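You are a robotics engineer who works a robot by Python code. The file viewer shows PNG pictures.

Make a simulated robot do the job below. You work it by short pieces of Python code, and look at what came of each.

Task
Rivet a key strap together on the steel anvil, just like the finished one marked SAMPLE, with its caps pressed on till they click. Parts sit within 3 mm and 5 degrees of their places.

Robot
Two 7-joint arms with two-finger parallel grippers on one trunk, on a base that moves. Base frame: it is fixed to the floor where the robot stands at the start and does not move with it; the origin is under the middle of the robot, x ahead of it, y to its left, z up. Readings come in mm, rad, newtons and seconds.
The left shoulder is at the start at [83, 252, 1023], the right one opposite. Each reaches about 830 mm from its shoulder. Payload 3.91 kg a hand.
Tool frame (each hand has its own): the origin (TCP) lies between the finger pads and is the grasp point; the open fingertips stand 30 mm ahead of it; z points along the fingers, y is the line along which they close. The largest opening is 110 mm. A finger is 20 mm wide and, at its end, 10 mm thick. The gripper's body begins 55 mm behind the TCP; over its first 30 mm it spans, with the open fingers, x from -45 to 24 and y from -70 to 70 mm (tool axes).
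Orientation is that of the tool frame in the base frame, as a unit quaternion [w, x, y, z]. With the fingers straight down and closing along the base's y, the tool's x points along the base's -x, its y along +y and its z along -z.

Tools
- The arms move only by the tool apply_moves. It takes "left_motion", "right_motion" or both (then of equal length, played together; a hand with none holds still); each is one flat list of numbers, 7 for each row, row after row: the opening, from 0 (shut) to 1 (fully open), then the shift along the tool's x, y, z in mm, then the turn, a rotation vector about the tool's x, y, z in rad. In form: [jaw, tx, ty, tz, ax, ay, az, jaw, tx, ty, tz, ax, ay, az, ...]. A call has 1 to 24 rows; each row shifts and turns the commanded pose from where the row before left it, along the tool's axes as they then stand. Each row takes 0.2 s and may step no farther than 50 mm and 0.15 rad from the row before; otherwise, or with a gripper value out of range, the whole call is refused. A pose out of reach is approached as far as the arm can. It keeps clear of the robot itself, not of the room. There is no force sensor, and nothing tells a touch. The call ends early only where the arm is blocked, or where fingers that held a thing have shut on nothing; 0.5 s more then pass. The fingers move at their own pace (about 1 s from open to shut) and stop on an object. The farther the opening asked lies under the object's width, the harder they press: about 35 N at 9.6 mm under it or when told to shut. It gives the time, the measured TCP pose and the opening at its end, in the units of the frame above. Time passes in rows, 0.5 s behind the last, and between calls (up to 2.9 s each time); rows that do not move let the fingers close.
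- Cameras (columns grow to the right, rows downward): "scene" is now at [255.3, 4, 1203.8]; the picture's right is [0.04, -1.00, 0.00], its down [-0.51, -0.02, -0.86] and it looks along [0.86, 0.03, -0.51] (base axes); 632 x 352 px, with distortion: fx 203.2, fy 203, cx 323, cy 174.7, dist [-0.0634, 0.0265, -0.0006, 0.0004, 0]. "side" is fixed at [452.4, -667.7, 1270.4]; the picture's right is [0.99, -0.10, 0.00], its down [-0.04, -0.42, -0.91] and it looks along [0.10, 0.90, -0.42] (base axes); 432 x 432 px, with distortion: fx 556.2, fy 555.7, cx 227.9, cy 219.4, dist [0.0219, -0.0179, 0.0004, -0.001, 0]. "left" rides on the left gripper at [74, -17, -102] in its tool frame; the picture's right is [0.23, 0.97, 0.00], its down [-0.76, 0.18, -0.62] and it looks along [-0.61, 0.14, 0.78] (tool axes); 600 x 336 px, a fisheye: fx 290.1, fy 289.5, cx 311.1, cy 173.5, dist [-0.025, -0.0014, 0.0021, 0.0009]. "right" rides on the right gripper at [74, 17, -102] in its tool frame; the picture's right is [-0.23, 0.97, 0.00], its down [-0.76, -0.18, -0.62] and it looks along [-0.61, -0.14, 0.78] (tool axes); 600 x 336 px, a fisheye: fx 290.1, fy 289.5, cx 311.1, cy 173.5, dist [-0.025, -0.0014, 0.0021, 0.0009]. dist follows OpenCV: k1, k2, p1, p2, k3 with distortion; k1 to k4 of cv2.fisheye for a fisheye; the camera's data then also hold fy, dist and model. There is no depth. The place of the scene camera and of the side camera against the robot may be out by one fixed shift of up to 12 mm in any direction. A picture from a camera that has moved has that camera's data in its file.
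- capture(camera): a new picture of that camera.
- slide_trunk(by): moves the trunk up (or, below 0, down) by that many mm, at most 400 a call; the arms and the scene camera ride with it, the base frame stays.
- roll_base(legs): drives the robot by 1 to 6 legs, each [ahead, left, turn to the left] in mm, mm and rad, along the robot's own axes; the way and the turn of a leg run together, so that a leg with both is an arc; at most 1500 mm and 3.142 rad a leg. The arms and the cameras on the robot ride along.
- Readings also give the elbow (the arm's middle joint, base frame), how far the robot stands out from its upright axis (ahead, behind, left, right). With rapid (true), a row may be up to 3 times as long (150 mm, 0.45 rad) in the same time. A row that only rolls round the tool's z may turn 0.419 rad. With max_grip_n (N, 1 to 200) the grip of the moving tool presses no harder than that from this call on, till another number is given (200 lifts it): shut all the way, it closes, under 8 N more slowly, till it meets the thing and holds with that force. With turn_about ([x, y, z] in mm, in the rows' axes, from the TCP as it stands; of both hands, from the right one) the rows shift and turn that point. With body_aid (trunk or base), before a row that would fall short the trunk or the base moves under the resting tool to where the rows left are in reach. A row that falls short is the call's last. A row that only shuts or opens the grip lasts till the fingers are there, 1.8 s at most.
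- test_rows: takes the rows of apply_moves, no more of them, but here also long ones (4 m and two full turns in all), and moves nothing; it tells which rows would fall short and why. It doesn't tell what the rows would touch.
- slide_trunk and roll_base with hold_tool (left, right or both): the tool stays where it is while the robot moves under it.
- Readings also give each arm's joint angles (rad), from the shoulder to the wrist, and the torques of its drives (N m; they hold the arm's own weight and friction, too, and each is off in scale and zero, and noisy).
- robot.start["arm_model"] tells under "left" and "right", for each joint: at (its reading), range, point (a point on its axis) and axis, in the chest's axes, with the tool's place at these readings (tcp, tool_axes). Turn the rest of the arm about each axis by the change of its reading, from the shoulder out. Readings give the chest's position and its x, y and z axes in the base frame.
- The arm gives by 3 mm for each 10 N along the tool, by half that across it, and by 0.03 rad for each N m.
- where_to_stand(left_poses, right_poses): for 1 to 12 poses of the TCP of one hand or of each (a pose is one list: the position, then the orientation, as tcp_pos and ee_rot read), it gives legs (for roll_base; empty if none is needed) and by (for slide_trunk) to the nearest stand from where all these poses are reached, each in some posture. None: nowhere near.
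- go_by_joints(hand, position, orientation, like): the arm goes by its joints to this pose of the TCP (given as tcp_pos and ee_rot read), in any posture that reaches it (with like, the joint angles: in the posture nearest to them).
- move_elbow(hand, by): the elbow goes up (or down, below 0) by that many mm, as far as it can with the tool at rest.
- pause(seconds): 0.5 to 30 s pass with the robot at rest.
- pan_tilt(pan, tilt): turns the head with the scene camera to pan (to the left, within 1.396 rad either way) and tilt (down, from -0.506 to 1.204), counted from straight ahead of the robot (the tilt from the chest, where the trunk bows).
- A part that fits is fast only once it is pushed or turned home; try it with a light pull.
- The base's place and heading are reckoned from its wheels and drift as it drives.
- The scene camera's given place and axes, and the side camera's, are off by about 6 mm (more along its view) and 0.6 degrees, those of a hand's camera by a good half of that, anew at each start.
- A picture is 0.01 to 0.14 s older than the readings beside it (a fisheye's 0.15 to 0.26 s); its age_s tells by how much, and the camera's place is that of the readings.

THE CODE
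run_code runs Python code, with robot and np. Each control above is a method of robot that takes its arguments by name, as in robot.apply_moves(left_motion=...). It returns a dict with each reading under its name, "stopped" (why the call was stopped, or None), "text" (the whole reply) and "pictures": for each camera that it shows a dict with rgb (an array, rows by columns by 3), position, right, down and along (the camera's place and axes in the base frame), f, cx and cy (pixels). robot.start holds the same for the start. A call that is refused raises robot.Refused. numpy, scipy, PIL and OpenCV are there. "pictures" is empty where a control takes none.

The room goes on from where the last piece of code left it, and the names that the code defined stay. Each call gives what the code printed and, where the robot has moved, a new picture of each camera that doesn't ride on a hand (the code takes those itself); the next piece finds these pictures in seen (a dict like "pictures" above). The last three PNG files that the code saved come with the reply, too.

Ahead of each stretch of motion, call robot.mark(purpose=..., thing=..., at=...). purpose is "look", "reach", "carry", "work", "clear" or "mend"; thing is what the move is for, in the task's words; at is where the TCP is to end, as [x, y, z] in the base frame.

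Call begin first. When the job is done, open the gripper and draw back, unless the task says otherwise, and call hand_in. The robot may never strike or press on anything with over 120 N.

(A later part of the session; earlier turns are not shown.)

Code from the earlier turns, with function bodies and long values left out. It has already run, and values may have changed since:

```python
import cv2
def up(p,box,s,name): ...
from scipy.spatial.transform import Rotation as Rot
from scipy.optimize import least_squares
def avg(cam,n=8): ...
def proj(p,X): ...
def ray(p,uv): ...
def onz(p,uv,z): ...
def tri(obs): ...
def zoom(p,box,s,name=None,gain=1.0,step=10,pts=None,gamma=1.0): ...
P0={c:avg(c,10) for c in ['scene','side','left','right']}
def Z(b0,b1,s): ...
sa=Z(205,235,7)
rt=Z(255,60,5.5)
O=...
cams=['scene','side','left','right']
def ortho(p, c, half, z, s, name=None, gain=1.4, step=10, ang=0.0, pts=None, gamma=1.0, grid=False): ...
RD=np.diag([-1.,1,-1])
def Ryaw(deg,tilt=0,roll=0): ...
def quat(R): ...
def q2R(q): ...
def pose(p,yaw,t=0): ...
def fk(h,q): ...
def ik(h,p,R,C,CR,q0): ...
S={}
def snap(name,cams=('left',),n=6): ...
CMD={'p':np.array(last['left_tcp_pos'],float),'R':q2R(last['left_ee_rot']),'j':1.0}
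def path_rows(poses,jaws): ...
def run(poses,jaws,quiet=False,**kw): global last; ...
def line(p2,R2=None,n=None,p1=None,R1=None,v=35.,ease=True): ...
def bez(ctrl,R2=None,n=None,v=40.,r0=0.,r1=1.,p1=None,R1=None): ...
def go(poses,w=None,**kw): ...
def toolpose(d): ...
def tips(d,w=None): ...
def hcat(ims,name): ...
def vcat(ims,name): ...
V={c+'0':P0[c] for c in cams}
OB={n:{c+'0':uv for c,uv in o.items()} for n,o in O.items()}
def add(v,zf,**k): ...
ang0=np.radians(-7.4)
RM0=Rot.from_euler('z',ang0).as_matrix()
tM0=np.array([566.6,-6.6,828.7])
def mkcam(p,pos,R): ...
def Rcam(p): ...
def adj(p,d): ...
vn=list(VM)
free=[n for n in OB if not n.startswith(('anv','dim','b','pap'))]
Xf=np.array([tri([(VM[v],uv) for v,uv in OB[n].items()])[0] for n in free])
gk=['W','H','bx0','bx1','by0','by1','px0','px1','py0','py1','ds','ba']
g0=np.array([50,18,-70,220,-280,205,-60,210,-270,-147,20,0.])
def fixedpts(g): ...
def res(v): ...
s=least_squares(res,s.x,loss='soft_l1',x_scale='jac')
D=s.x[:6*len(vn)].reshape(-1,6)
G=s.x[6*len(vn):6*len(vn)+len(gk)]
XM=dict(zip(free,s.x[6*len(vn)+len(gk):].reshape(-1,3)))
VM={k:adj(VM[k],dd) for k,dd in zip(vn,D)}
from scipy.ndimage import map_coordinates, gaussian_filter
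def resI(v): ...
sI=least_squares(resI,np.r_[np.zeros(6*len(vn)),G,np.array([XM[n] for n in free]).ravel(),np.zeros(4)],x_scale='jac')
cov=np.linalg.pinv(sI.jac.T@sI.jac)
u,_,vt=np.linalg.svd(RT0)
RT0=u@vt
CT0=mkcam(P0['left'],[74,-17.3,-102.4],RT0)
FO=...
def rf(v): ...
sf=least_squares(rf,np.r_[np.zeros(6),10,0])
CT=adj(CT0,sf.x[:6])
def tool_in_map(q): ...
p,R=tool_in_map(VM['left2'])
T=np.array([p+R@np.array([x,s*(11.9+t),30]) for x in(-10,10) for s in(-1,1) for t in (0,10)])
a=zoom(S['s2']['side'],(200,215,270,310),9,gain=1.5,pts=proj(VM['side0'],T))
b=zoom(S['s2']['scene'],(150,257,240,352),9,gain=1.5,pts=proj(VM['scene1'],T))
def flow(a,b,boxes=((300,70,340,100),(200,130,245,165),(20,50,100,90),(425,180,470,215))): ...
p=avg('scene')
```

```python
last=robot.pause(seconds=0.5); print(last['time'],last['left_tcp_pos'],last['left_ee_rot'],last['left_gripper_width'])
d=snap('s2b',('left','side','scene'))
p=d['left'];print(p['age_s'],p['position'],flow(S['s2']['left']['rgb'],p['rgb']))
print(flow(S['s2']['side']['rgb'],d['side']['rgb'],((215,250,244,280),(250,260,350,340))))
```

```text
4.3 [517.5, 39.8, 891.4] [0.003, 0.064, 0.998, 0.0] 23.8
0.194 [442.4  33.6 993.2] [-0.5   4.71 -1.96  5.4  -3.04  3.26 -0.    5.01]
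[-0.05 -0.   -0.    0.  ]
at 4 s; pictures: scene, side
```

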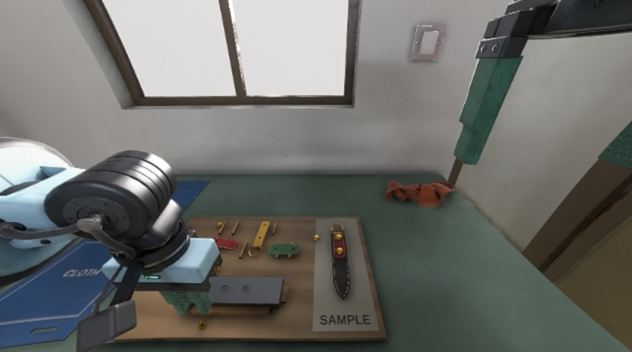

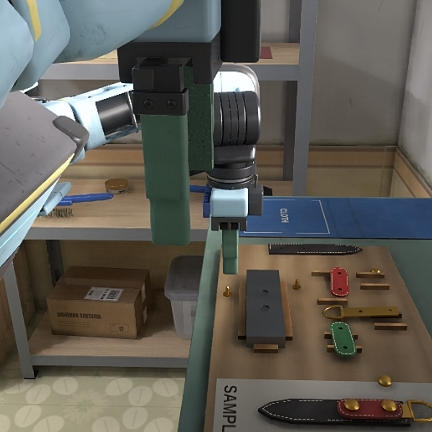

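```python
def seg(a,b,step=3.,trim=2.5):
    a=np.array(a,float);b=np.array(b,float);L=np.linalg.norm(b-a);u=(b-a)/L
    t=np.arange(trim,L-trim+1e-6,step); return a+t[:,None]*u,np.tile(u,(len(t),1))
def circ(c,r,n=36,a0=0,a1=360):
    t=np.radians(np.linspace(a0,a1,n,endpoint=False)); return np.array(c,float)+r*np.c_[np.cos(t),np.sin(t),0*t],np.c_[-np.sin(t),np.cos(t),0*t]
def cat(L): return np.vstack([a for a,b in L]),np.vstack([b for a,b in L])
def gmask(w,extra=(),m=3):
    M=np.zeros((336,600),np.uint8)
    cv2.fillPoly(M,[np.array([(60,335),(100,245),(131,187),(200,203),(300,219),(400,233),(495,243),(530,335)],np.int32)],1)
    for s_ in(-1,1):
        for (z0,z1,t,hx) in ((4,30,11.5,10.3),(-60,6,19,11.5)):
            X=[(x,s_*(w/2+y),z) for x in(-hx,hx) for y in(0.3,t) for z in(z0,(z0+z1)/2,z1)]
            cv2.fillConvexPoly(M,cv2.convexHull(np.round(proj(CT,X)).astype(np.int32)),1)
    for X in extra: cv2.fillConvexPoly(M,cv2.convexHull(np.round(X).astype(np.int32)),1)
    yy,xx=np.mgrid[:336,:600]; M[np.hypot(xx-311,yy-173.5)>312]=1; M[:2]=1;M[:,:2]=1;M[:,-2:]=1
    return cv2.dilate(M,cv2.getStructuringElement(cv2.MORPH_ELLIPSE,(2*m+1,2*m+1)))
def find_edges(q,X,T,rng=3.,mask=None,thr=4.,tw=1.0,img=None,sign=0):
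    uv=proj(q,X); t=proj(q,X+.1*T)-uv; t/=np.linalg.norm(t,axis=1)[:,None]; n=np.c_[t[:,1],-t[:,0]]
    im=q['rgb'].astype(float) if img is None else img; H,W=im.shape[:2]
    ok=(uv[:,0]>3)&(uv[:,0]<W-4)&(uv[:,1]>3)&(uv[:,1]<H-4)&(((X-q['position'])@q['along'])>10)
    if mask is not None: ok&=mask[np.clip(np.round(uv[:,1]).astype(int),0,H-1),np.clip(np.round(uv[:,0]).astype(int),0,W-1)]==0
    o=np.arange(-rng-1,rng+1.01,.2); prof=0
    for k in(-tw,0,tw):
        Pp=uv[:,None]+o[None,:,None]*n[:,None]+k*t[:,None]
        prof=prof+np.stack([map_coordinates(im[...,c],[Pp[...,1],Pp[...,0]],order=1,mode='nearest') for c in range(im.shape[2])],-1)/3
    from scipy.ndimage import gaussian_filter1d
    gg=gaussian_filter1d(prof,2.5,axis=1,order=1)*5
    g=np.linalg.norm(gg,axis=2) if sign==0 else sign*gg.sum(2)/np.sqrt(gg.shape[2])
    i=np.argmax(g[:,5:-5],1)+5; ar=np.arange(len(i)); a,b,c=g[ar,i-1],g[ar,i],g[ar,i+1]
    ok&=(b>=a)&(b>=c)&(b>thr); off=o[i]+.2*.5*(a-c)/np.minimum(a-2*b+c,-1e-9)
    return uv+off[:,None]*n,n,ok
def static_edges(g):
    F=fixedpts(g)
    L=[seg(F[a],F[b],2.5) for a,b in(('anvNL','anvFL'),('anvFL','anvFR'),('anvFR','anvNR'),('anvNR','anvNL'))]
    L+=[seg(F[a],F[b],5) for a,b in(('bNL','bFL'),('bFL','bFR'),('bFR','bNR'),('papN','papF'),('papF','papFR'),('papFR','papNR'),('papNR','papN'))]
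    return L
def track(q,w,extra=(),E=None,rngs=(6,3,2,1.5),prior=None,mask=True):
    X,T=cat(static_edges(G) if E is None else E); M=gmask(w,extra) if mask else None; q0=q
    for rg in rngs:
        e,n,ok=find_edges(q,X,T,rg,M)
        def f(d):
            qq=adj(q,d); r=np.sum((proj(qq,X[ok])-e[ok])*n[ok],1)
            if prior: r=np.r_[r,np.tile(Rot.from_matrix(Rcam(qq)@Rcam(q0).T).as_rotvec()/prior*.5/5,25)]
            return r
        s=least_squares(f,np.zeros(6),loss='cauchy',f_scale=rg/5,x_scale=[1,1,1,.005,.005,.005]); q=adj(q,s.x)
    print('track n',ok.sum(),'med',np.median(abs(s.fun)).round(3))
    return q,e[ok]
def boxpx(q,c,hx,hy,z0,z1,ang=0):
    R=Rot.from_euler('z',ang,degrees=True).as_matrix()
    return proj(q,[np.array([c[0],c[1],0])+R@[x,y,z] for x in(-hx,0,hx) for y in(-hy,0,hy) for z in(z0,z1)])
def report(q,rr):
    p,R=tool_in_map(q); tip=p+30*R[:,2]; Rb=q2R(rr['left_ee_rot']); tipb=np.array(rr['left_tcp_pos'])+30*Rb[:,2]
    e=Rot.from_matrix(R@RD).as_euler('zyx',degrees=True)
    print('tip in map',tip,'yaw,ry,rx',e,'origin(read)',tipb-RM@tip,'map rot(read)',Rot.from_matrix(Rb@R.T).as_euler('zyx',degrees=True))
    return tip,R
RM=Rot.from_euler('z',-7.0,degrees=True).as_matrix()
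q,e=track(VM['left2'],23.8,[boxpx(VM['left2'],(95,185),85,18,-18,-14)],rngs=(2,1.5)); report(q,S['s2']['r'])
q=adj(q,[-1.5,0,-4.5,0,0,0]); q['rgb']=S['s2b']['left']['rgb']
q,e=track(q,23.8,[boxpx(q,(95,185),85,18,-18,-14)]); tip,R=report(q,S['s2b']['r']); VM['left2b']=q
zoom(q,(0,0,600,336),2.6,'a.png',step=20,gain=1.2,pts=e)
p,R=tool_in_map(q); T=np.array([p+R@np.array([x,s*(11.9+t),30]) for x in(-10,10) for s in(-1,1) for t in (0,10)])
a=zoom(S['s2b']['side'],(200,215,270,310),9,gain=1.5,pts=proj(VM['side0'],T))
b=zoom(S['s2b']['scene'],(150,257,240,352),9,gain=1.5,pts=proj(VM['scene1'],T))
hcat([a,b],'b.png')
hcat([ortho(q,(-54,39),12,-16,22,step=2,grid=True),ortho(q,(0,-20),12,0,22,step=2,grid=True),ortho(q,(52,62),12,-16,22,step=2,grid=True)],'c.png')
```

```text
track n 276 med 0.129
tip in map [-46.86  36.79  37.46] yaw,ry,rx [-0.63  0.01  0.47] origin(read) [559.61  -2.38 823.54] map rot(read) [-6.71 -0.31 -0.37]
track n 276 med 0.135
tip in map [-48.83  36.97  32.9 ] yaw,ry,rx [-0.45  0.02  0.45] origin(read) [561.64  -2.85 828.5 ] map rot(read) [-6.89 -0.31 -0.47]
at 4 s; pictures: a.png, b.png, c.png
```

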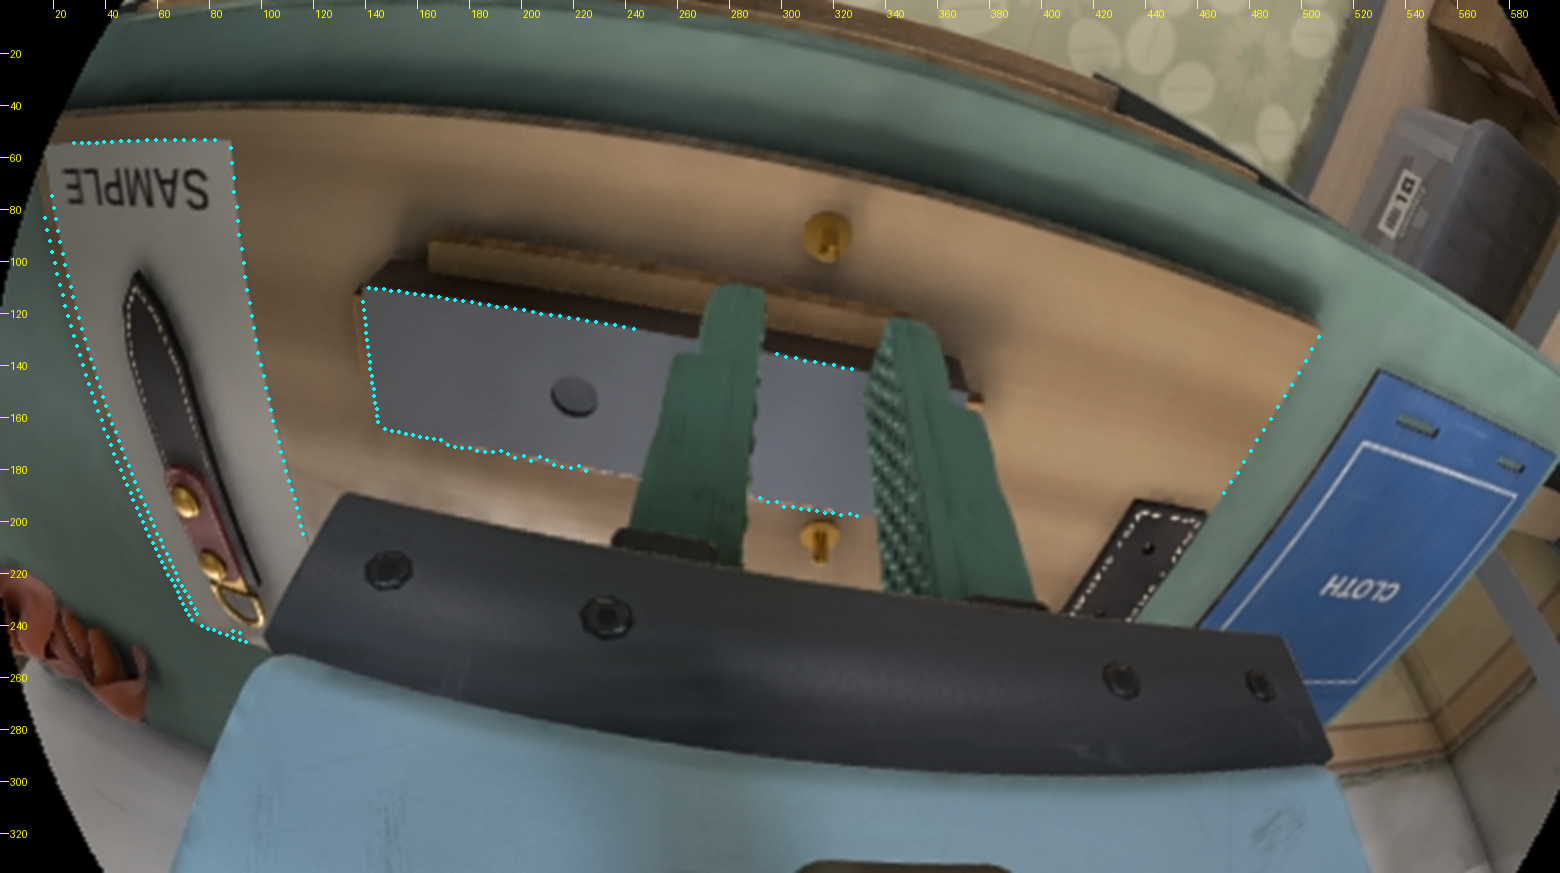

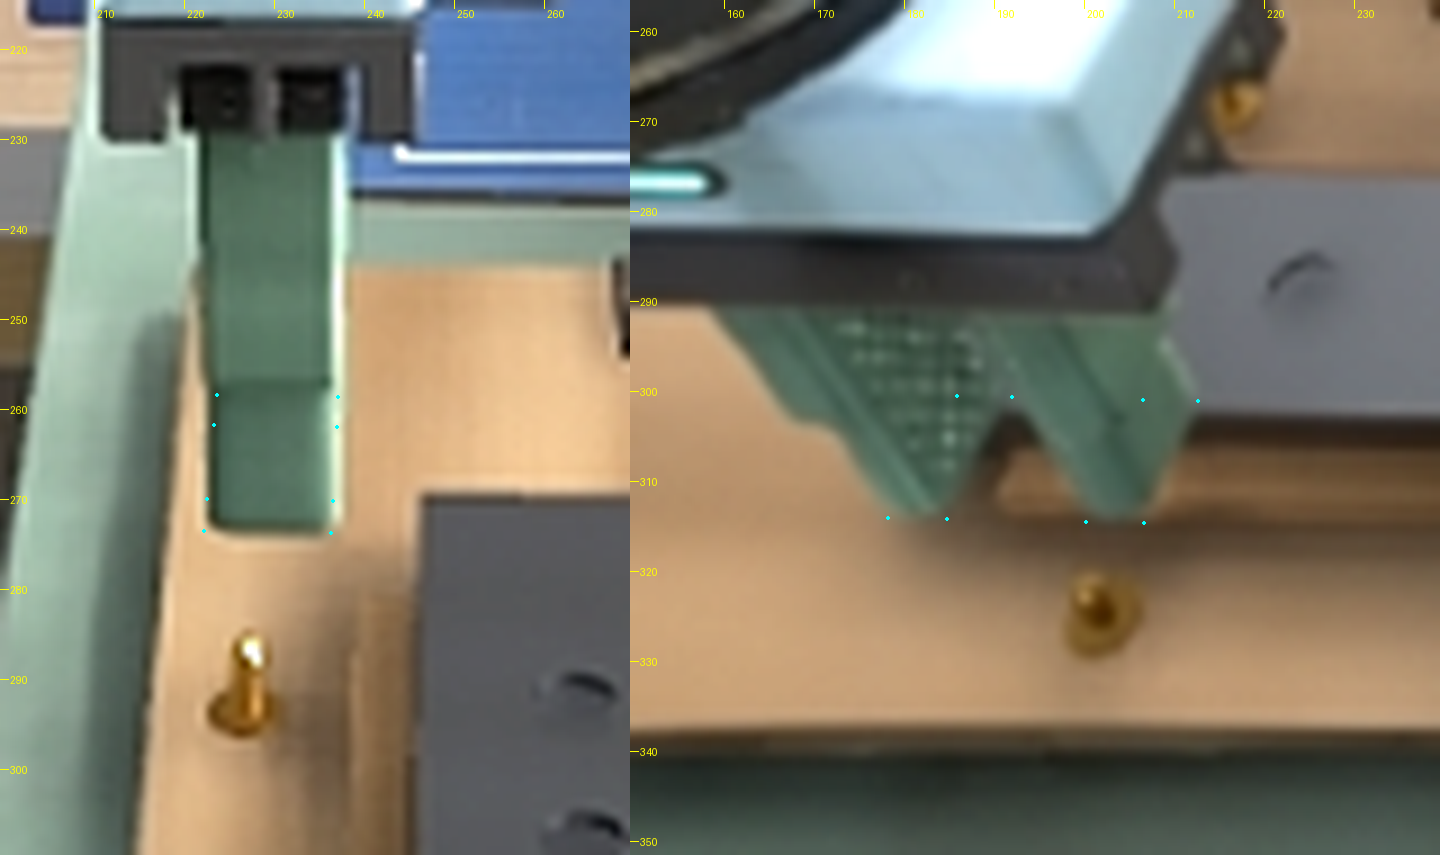

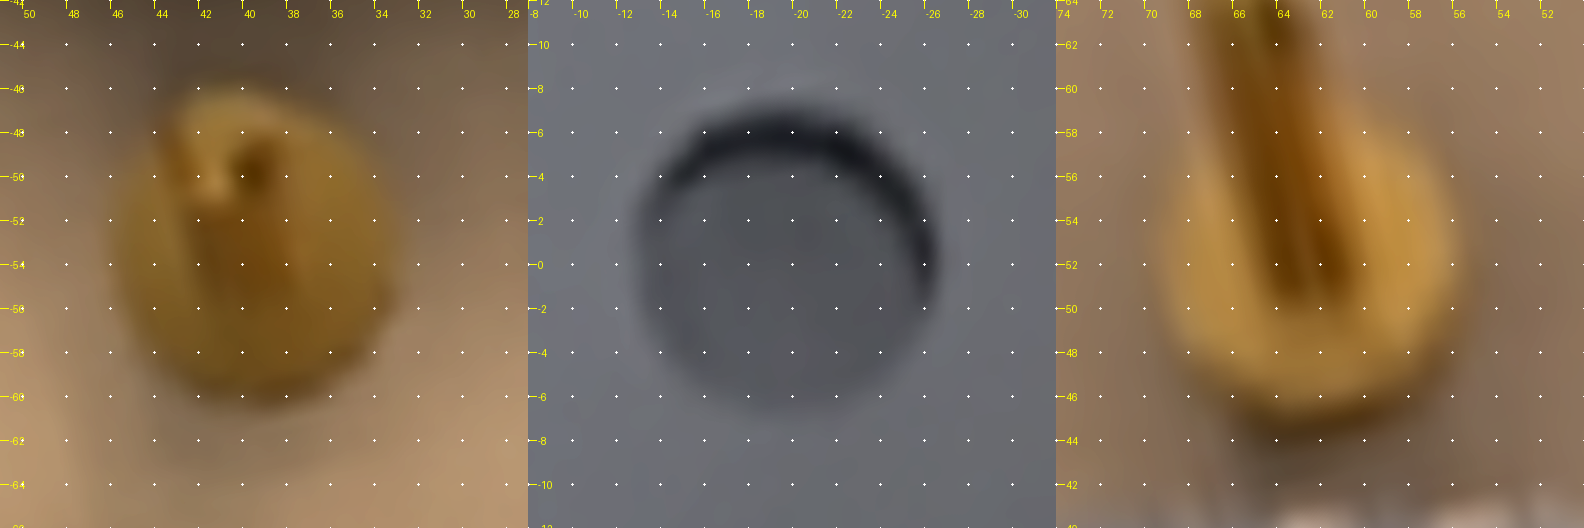

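```python
CAL={'off':None,'dyaw':0.}
def upd(tip,R):
    CAL['off']=CMD['p']+30*CMD['R'][:,2]-RM@tip
    CAL['E']=R@(RM.T@CMD['R']).T
    CAL['dyaw']=Rot.from_matrix(CAL['E']).as_rotvec()[2]*57.296
    CAL['tip']=tip;CAL['R']=R
    print('off',CAL['off'],'E',Rot.from_matrix(CAL['E']).as_rotvec()*57.3)
upd(tip,tool_in_map(VM['left2b'])[1])
def tgt(tip,yaw=None,tilt=0,roll=0):
    R=CMD['R'] if yaw is None else RM@Ryaw(yaw-CAL['dyaw'],tilt,roll)
    return CAL['off']+RM@np.array(tip,float)-30*R[:,2],R
def still(ps,n=1): return ps+[ps[-1]]*n
def predict(pic):
    R=CAL['E']@RM.T@CMD['R']; tip=RM.T@(CMD['p']+30*CMD['R'][:,2]-CAL['off']); p=tip-30*R[:,2]
    return mkcam(pic,p+R@CT['position'],R@Rcam(CT))
OCC=[((95,185),85,18,-18,-14)]
def look(name,held=(),update=True,others=('side',),**kw):
    d=snap(name,('left',)+tuple(others)); q=predict(d['left']); w=last['left_gripper_width']
    ex=[boxpx(q,*o) for o in OCC]+[proj(CT,h) for h in held]
    q,e=track(q,w,ex,**kw); tip,R=report(q,last); VM[name]=q; d['q']=q; d['e']=e; d['ex']=ex; d['cmd']=dict(CMD)
    if update: upd(tip,R)
    return q
def mark(purpose,thing,p): robot.mark(purpose=purpose,thing=thing,at=[float(v) for v in p])
p,R=tgt((-48.4,39.4,-10.3),0)
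mark('reach','first rivet post',p)
go(still(line(p,R,n=5),2),20)
q=look('p1a')
hcat([zoom(q,(250,80,390,190),7,gain=1.5),zoom(S['p1a']['side'],(200,255,270,325),8,gain=1.5)],'a.png')
ortho(q,(-54,39),12,-16,22,'b.png',step=2,grid=True)
```

```text
off [562.46  -2.84 829.1 ] E [0.45 0.02 0.05]
t 5.8 stopped None cmd [519.22  42.16 848.8 ] tcp [519.6, 41.4, 849.1] drot [0.   0.   0.17] w 19.5
  q [2.269, 0.962, -1.618, 2.288, -1.51, 1.56, -1.766] tau [13.02, -2.48, 7.83, -0.08, 0.05, -0.19, -0.06] chest [152.3, -114.1, 1032.9] [86.5, -104.0, -0.171]
track n 195 med 0.133
tip in map [-47.42  39.47  -9.74] yaw,ry,rx [-0.    0.06  0.52] origin(read) [561.86  -3.55 828.84] map rot(read) [-6.88  0.   -0.52]
off [561.48  -2.79 828.54] E [0.52 0.06 0.05]
at 6 s; pictures: scene, side, a.png, b.png
```

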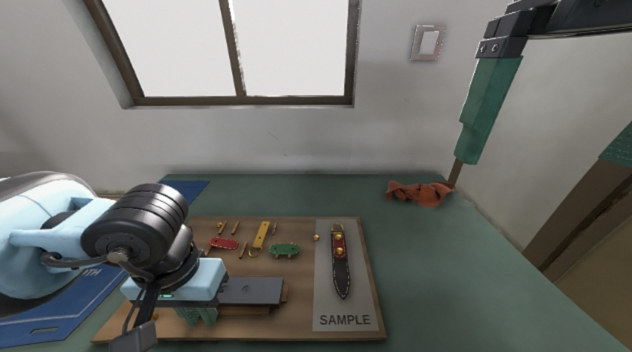

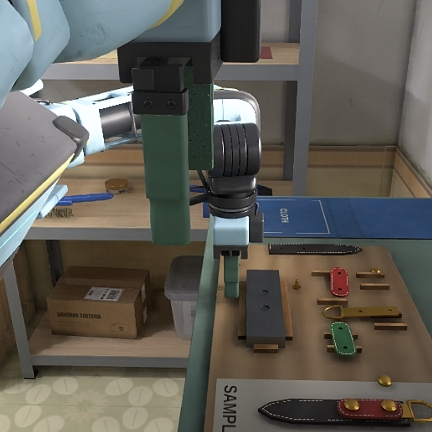

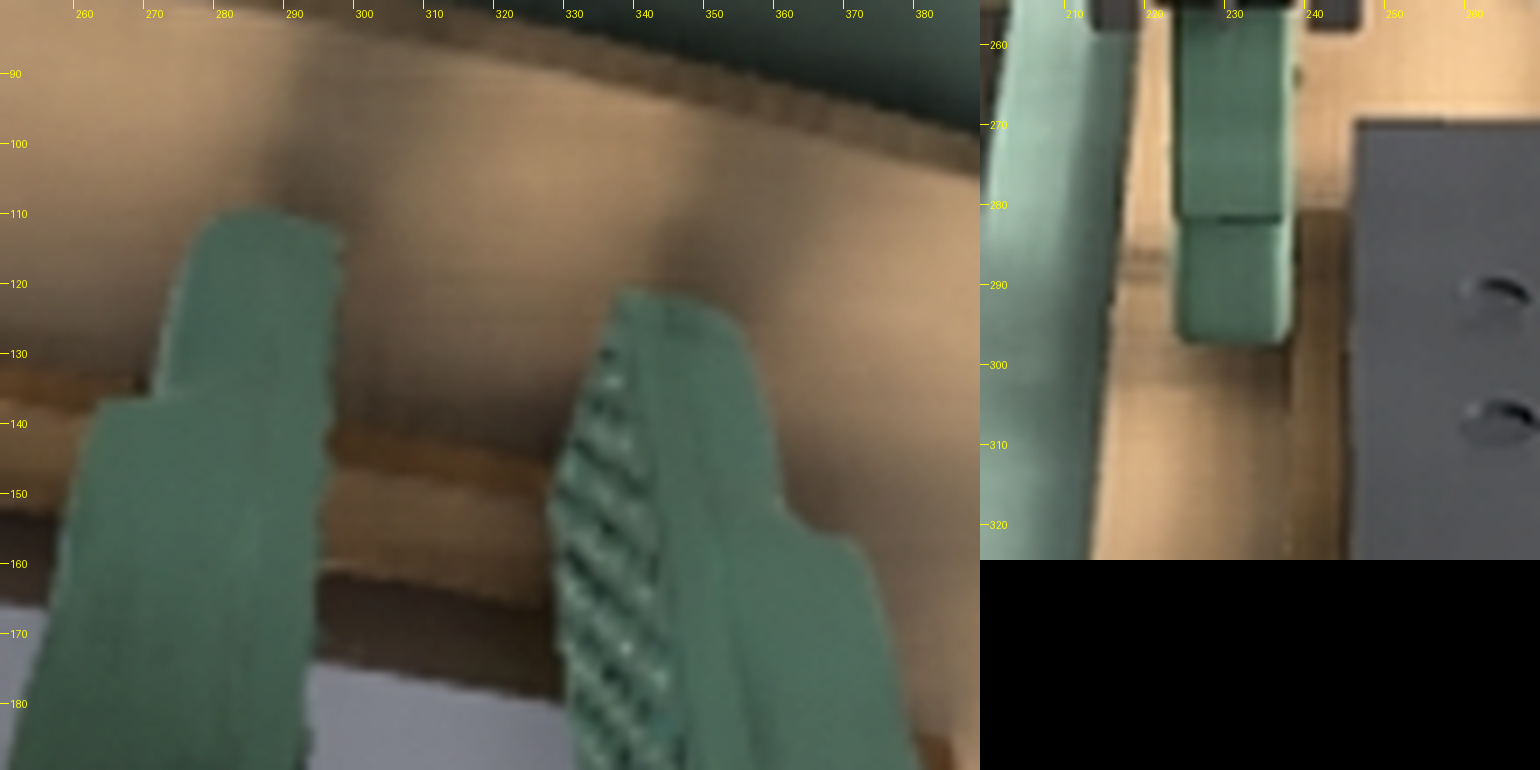

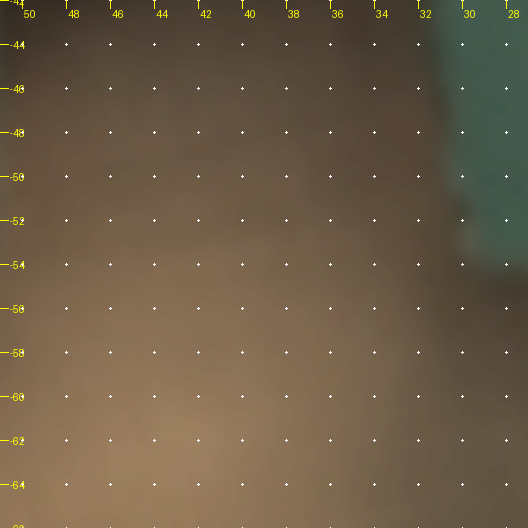

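```python
d=snap('p1a2',cams)
zoom(q,(0,0,600,336),2.6,'a.png',step=20,gain=1.3)
hcat([zoom(d['scene'],(110,270,240,352),7,gain=1.5),zoom(d['side'],(200,230,280,320),7,gain=1.5)],'b.png')
zoom(d['right'],(440,0,600,150),7,'c.png',gain=1.5)
print(last['text'])
```

```text
time: 5.8
left_tcp_pos: [519.6, 41.4, 849.1]
left_ee_rot: [0.0, 0.06, 0.998, 0.0]
left_gripper_width: 19.5
left_joint angles: [2.269, 0.962, -1.618, 2.288, -1.51, 1.56, -1.766]
left_joint torques: [13.02, -2.48, 7.83, -0.08, 0.05, -0.19, -0.06]
left_elbow: [465.2, 345.9, 1043.4]
right_tcp_pos: [454.0, -330.0, 1156.7]
right_ee_rot: [0.0, 0.086, 0.996, 0.0]
right_gripper_width: 110.2
right_joint angles: [2.805, 0.602, -1.349, 1.721, -0.909, 2.011, -1.808]
right_joint torques: [12.43, -1.38, 5.85, -3.66, -0.09, -0.16, 0.0]
right_elbow: [325.7, -570.7, 1201.2]
left joints allow a turn about the tool's z of: [1.222, -4.712]
trunk travel left (down, up): [-283.0, 231.0]
robot x, y, heading: [86.5, -104.0, -0.171]
stands out: [447.0, 318.0, 572.0, 488.0]
chest position: [152.3, -114.1, 1032.9]
chest axes: [[0.8115, -0.1409, -0.567], [0.1711, 0.9852, 0.0], [0.5587, -0.0971, 0.8237]]
head pan, tilt: [0.037, 0.531]
at 6 s; pictures: a.png, b.png, c.png
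```

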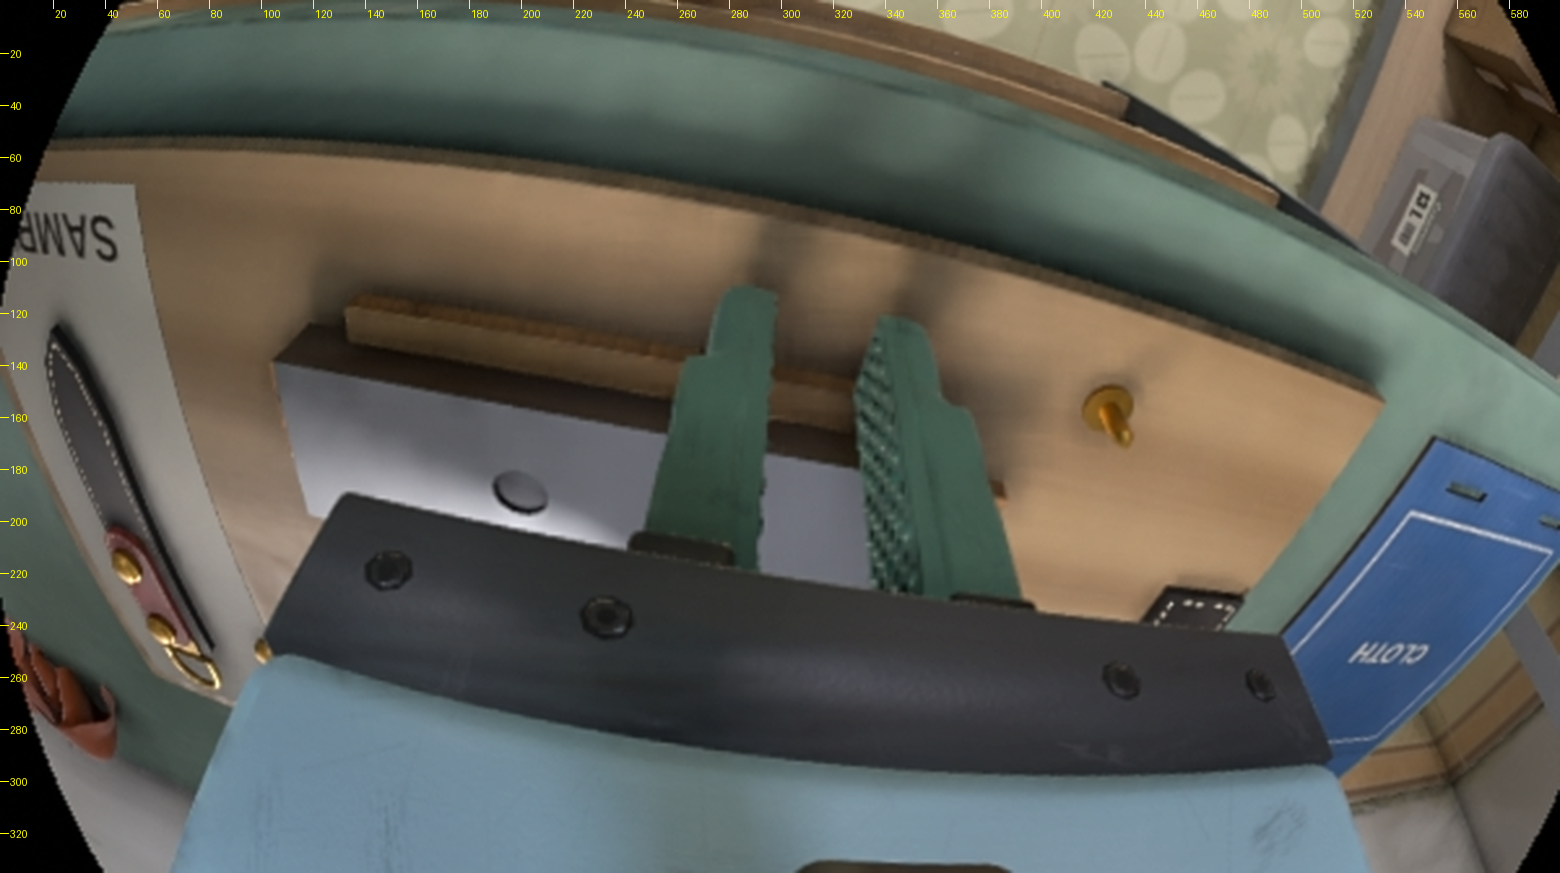

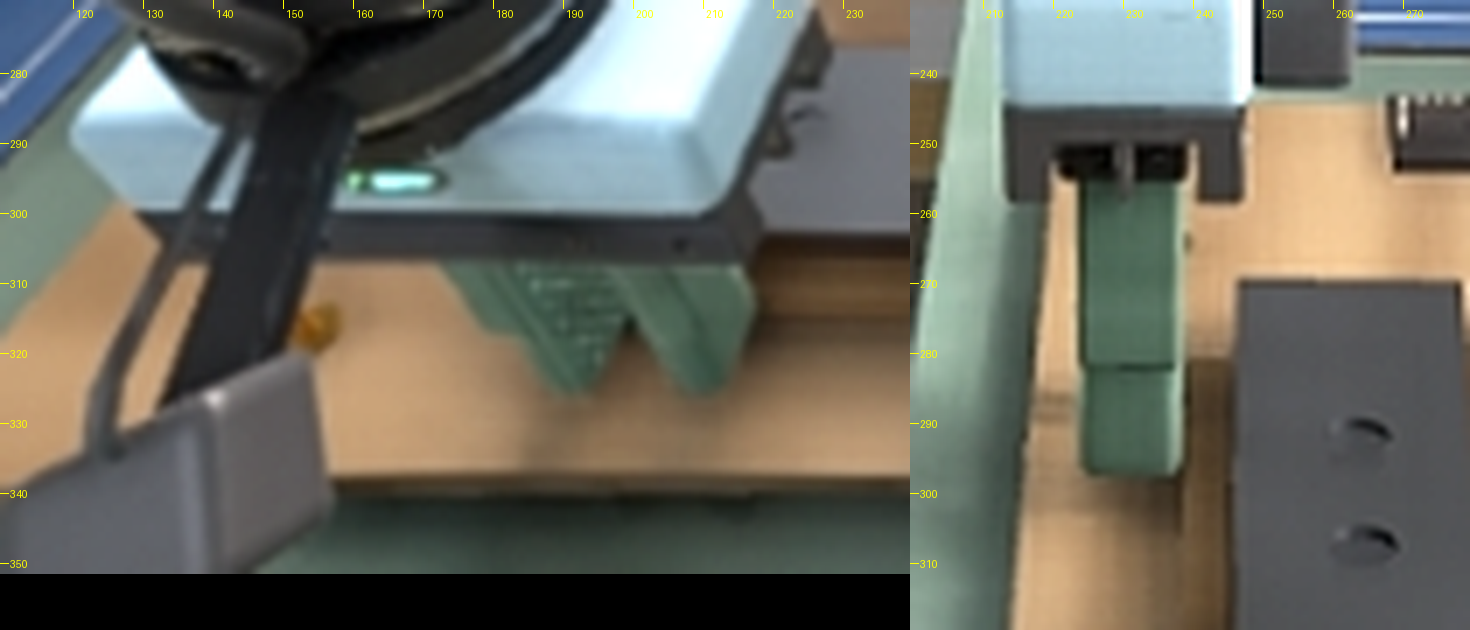

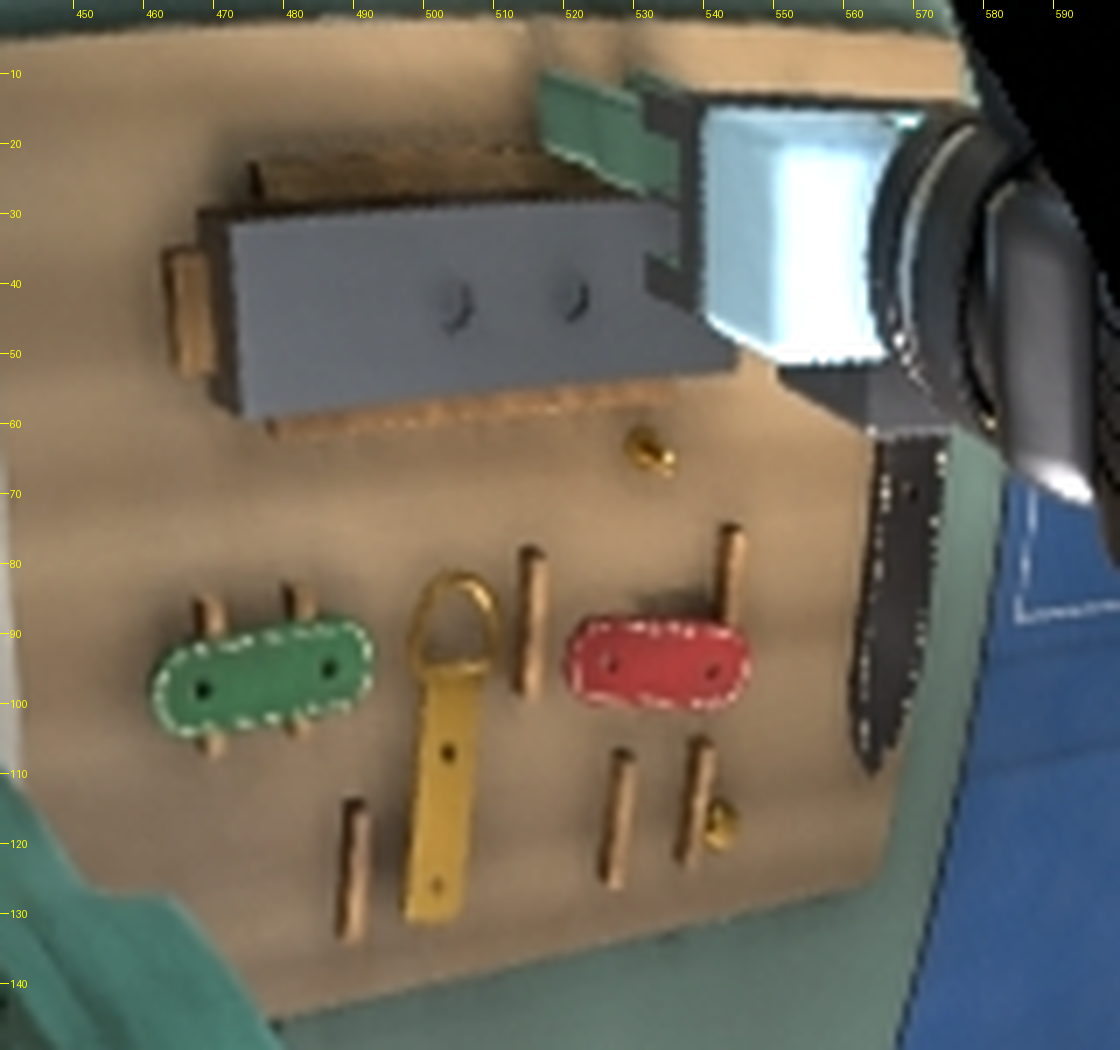

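```python
def fitcirc(q,c,z,r,a0=0,a1=360,fixr=True,rngs=(3,2,1.5),mask=None,sign=0,img=None,thr=2.):
    c=np.array(c[:2],float)
    for rg in rngs:
        X,T=circ((c[0],c[1],z),r,40,a0,a1); e,n,ok=find_edges(q,X,T,rg,mask,thr=thr,tw=.5,sign=sign,img=img)
        W=np.array([onz(q,u,z)[:2] for u in e[ok]])
        s=least_squares(lambda v:np.linalg.norm(W-v[:2],axis=1)-(r if fixr else v[2]),np.r_[c,r],loss='cauchy',f_scale=.2); c=s.x[:2]
        if not fixr: r=s.x[2]
    return c,r,W
c=onz(q,(425.5,157),-16);print(c)
c,r_,W=fitcirc(q,c,-16,6.5,80,370,False);print(c,r_)
a=ortho(q,np.round(c),14,-16,22,step=2,grid=True,pts=np.vstack([W,c]))
b=ortho(q,np.round(c),14,-2,22,step=2,grid=True,pts=[c])
hcat([a,b],'a.png')
ortho(q,(-25,90),(45,60),-10,10,'b.png',step=5,grid=True)
```

```text
[-43.89 112.5  -16.  ]
[-44.19 112.36] 6.913028782003566
at 6 s; pictures: a.png, b.png
```

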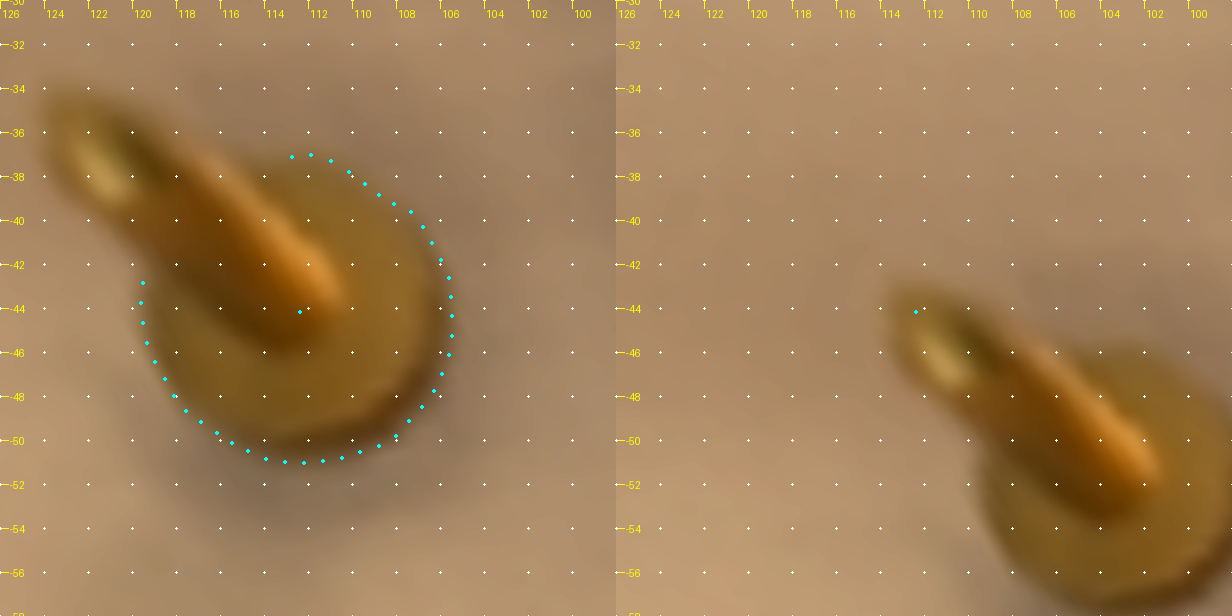

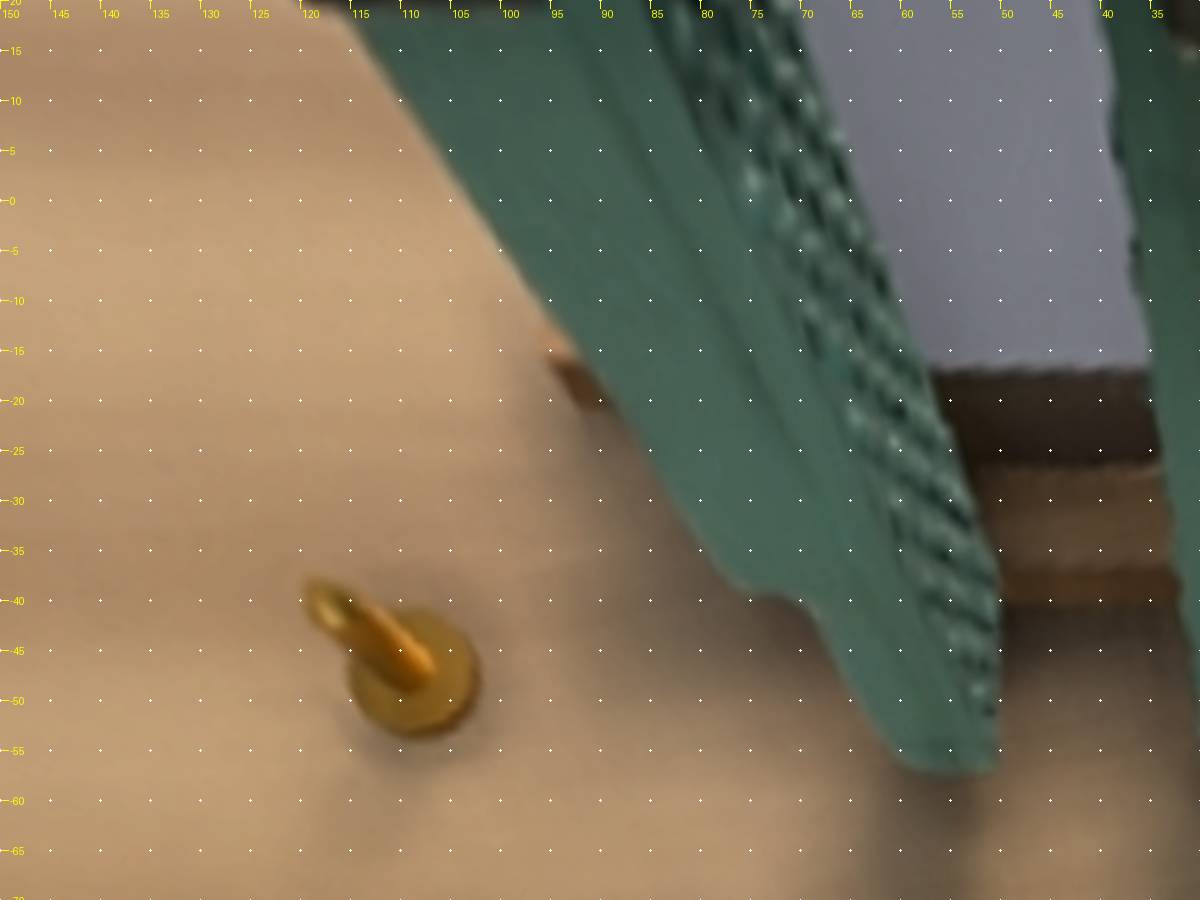

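```python
p,R=tgt((-38.4,112.8,-11.3),0)
mark('mend','first rivet post, at its new place',p)
p0=CMD['p']; U=np.array([0,0,1.])
ps=bez([p0+40*U,p+55*U,p+18*U],R,n=7)
ps+=line(p,R,n=3,p1=ps[-1][0],R1=R)
go(still(ps,2))
q=look('p1b')
hcat([zoom(q,(250,80,390,190),7,gain=1.5),ortho(q,(-44,113),12,-16,22,step=2,grid=True)],'a.png')
```

```text
t 8.3 stopped None cmd [537.11 113.85 847.24] tcp [537.0, 113.5, 857.3] drot [ 0.66 -0.5   0.17] w 19.9
  q [2.257, 1.176, -1.593, 2.264, -1.518, 1.602, -2.004] tau [4.16, -2.48, 1.82, -0.02, -0.1, -0.97, -0.11] chest [151.3, -116.3, 1035.9] [86.5, -104.0, -0.169]
track n 140 med 0.149
tip in map [-52.18 111.55  -1.45] yaw,ry,rx [ 1.28 -1.18  1.35] origin(read) [575.46  -3.23 828.75] map rot(read) [-8.14  0.86 -0.51]
off [575.31  -3.22 818.68] E [ 1.33 -1.2   1.32]
at 8 s; pictures: scene, side, a.png
```

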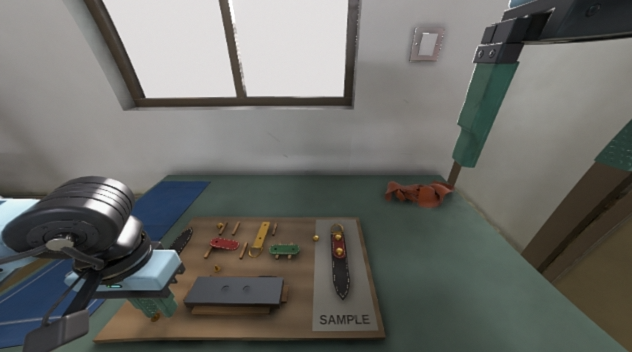

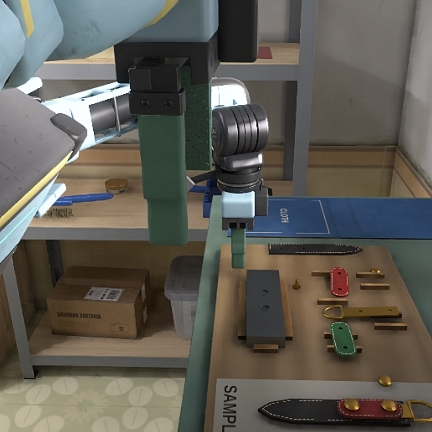

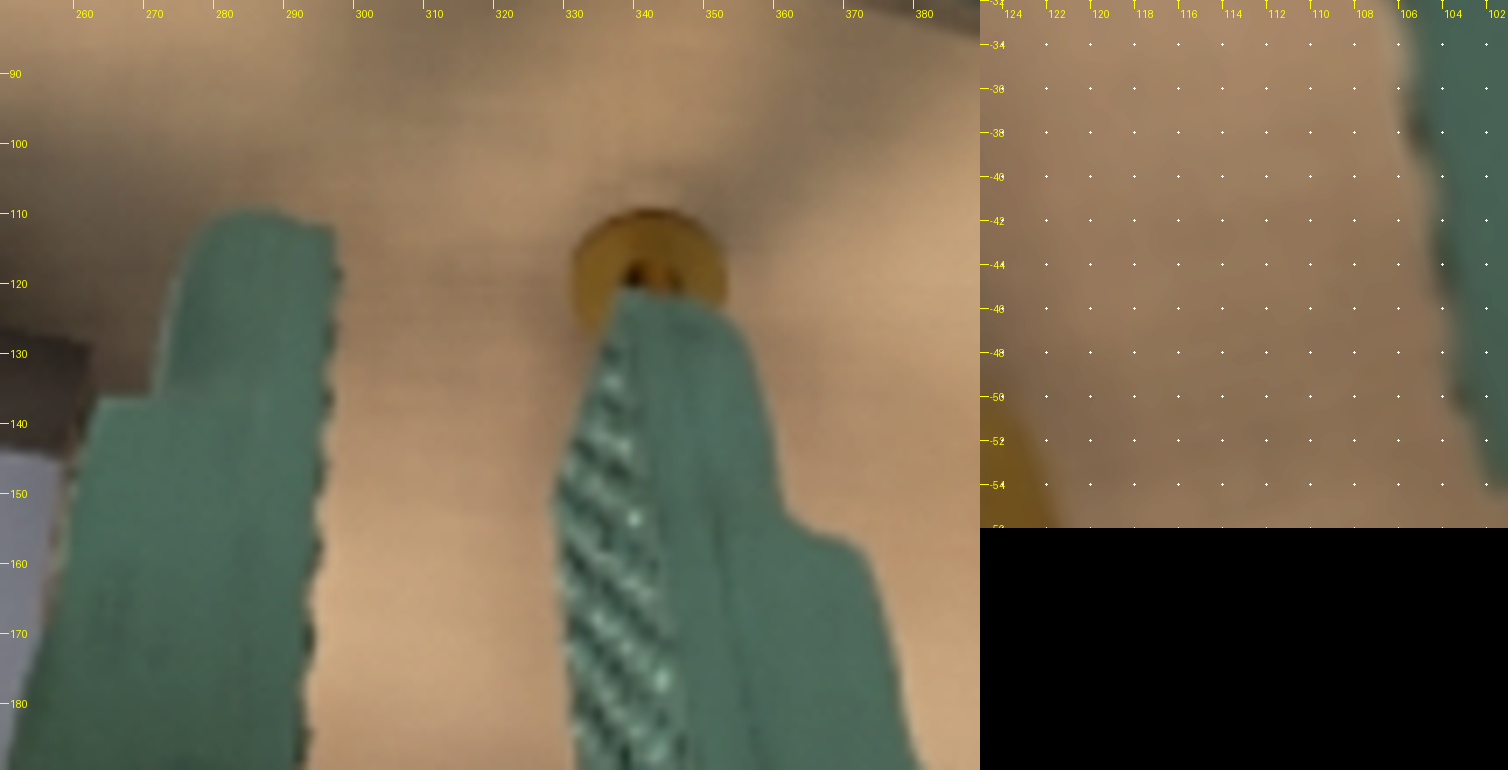

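```python
cm=dict(CMD); CMD.update(S['p1a']['cmd']); p_,R_=tool_in_map(VM['p1a']); upd(p_+30*R_[:,2],R_); CMD.update(cm)
def predict(pic):
    Rb=q2R(last['left_ee_rot']); R=Rot.from_euler('x',.5,degrees=True).as_matrix()@RM.T@Rb
    tip=RM.T@(np.array(last['left_tcp_pos'])+30*Rb[:,2]-np.array([561.7,-3.1,828.6])); p=tip-30*R[:,2]
    return mkcam(pic,p+R@CT['position'],R@Rcam(CT))
q=look('p1b',update=False,others=('side','scene'))
c=onz(q,(342,120),-16);print(c)
print('scene now',onz(VM['scene1'],(154,317),-16))
print('scene earlier',onz(VM['scene1'],(154.3,315.9),-16))
hcat([ortho(q,np.round(c),14,-16,22,step=2,grid=True),zoom(S['p1b']['scene'],(110,270,200,352),7,gain=1.5)],'a.png')
zoom(q,(0,0,600,336),2.6,'b.png',step=20,gain=1.3,pts=S['p1b']['e'])
```

```text
off [561.48  -2.79 828.54] E [0.52 0.06 0.05]
track n 247 med 0.121
tip in map [-38.51 112.99  -1.85] yaw,ry,rx [ 0.08 -0.14  0.92] origin(read) [561.71  -3.   829.15] map rot(read) [-6.96 -0.25 -0.24]
[-42.11 129.3  -16.  ]
scene now [-41.06 130.16 -16.  ]
scene earlier [-39.38 130.88 -16.  ]
at 8 s; pictures: a.png, b.png
```

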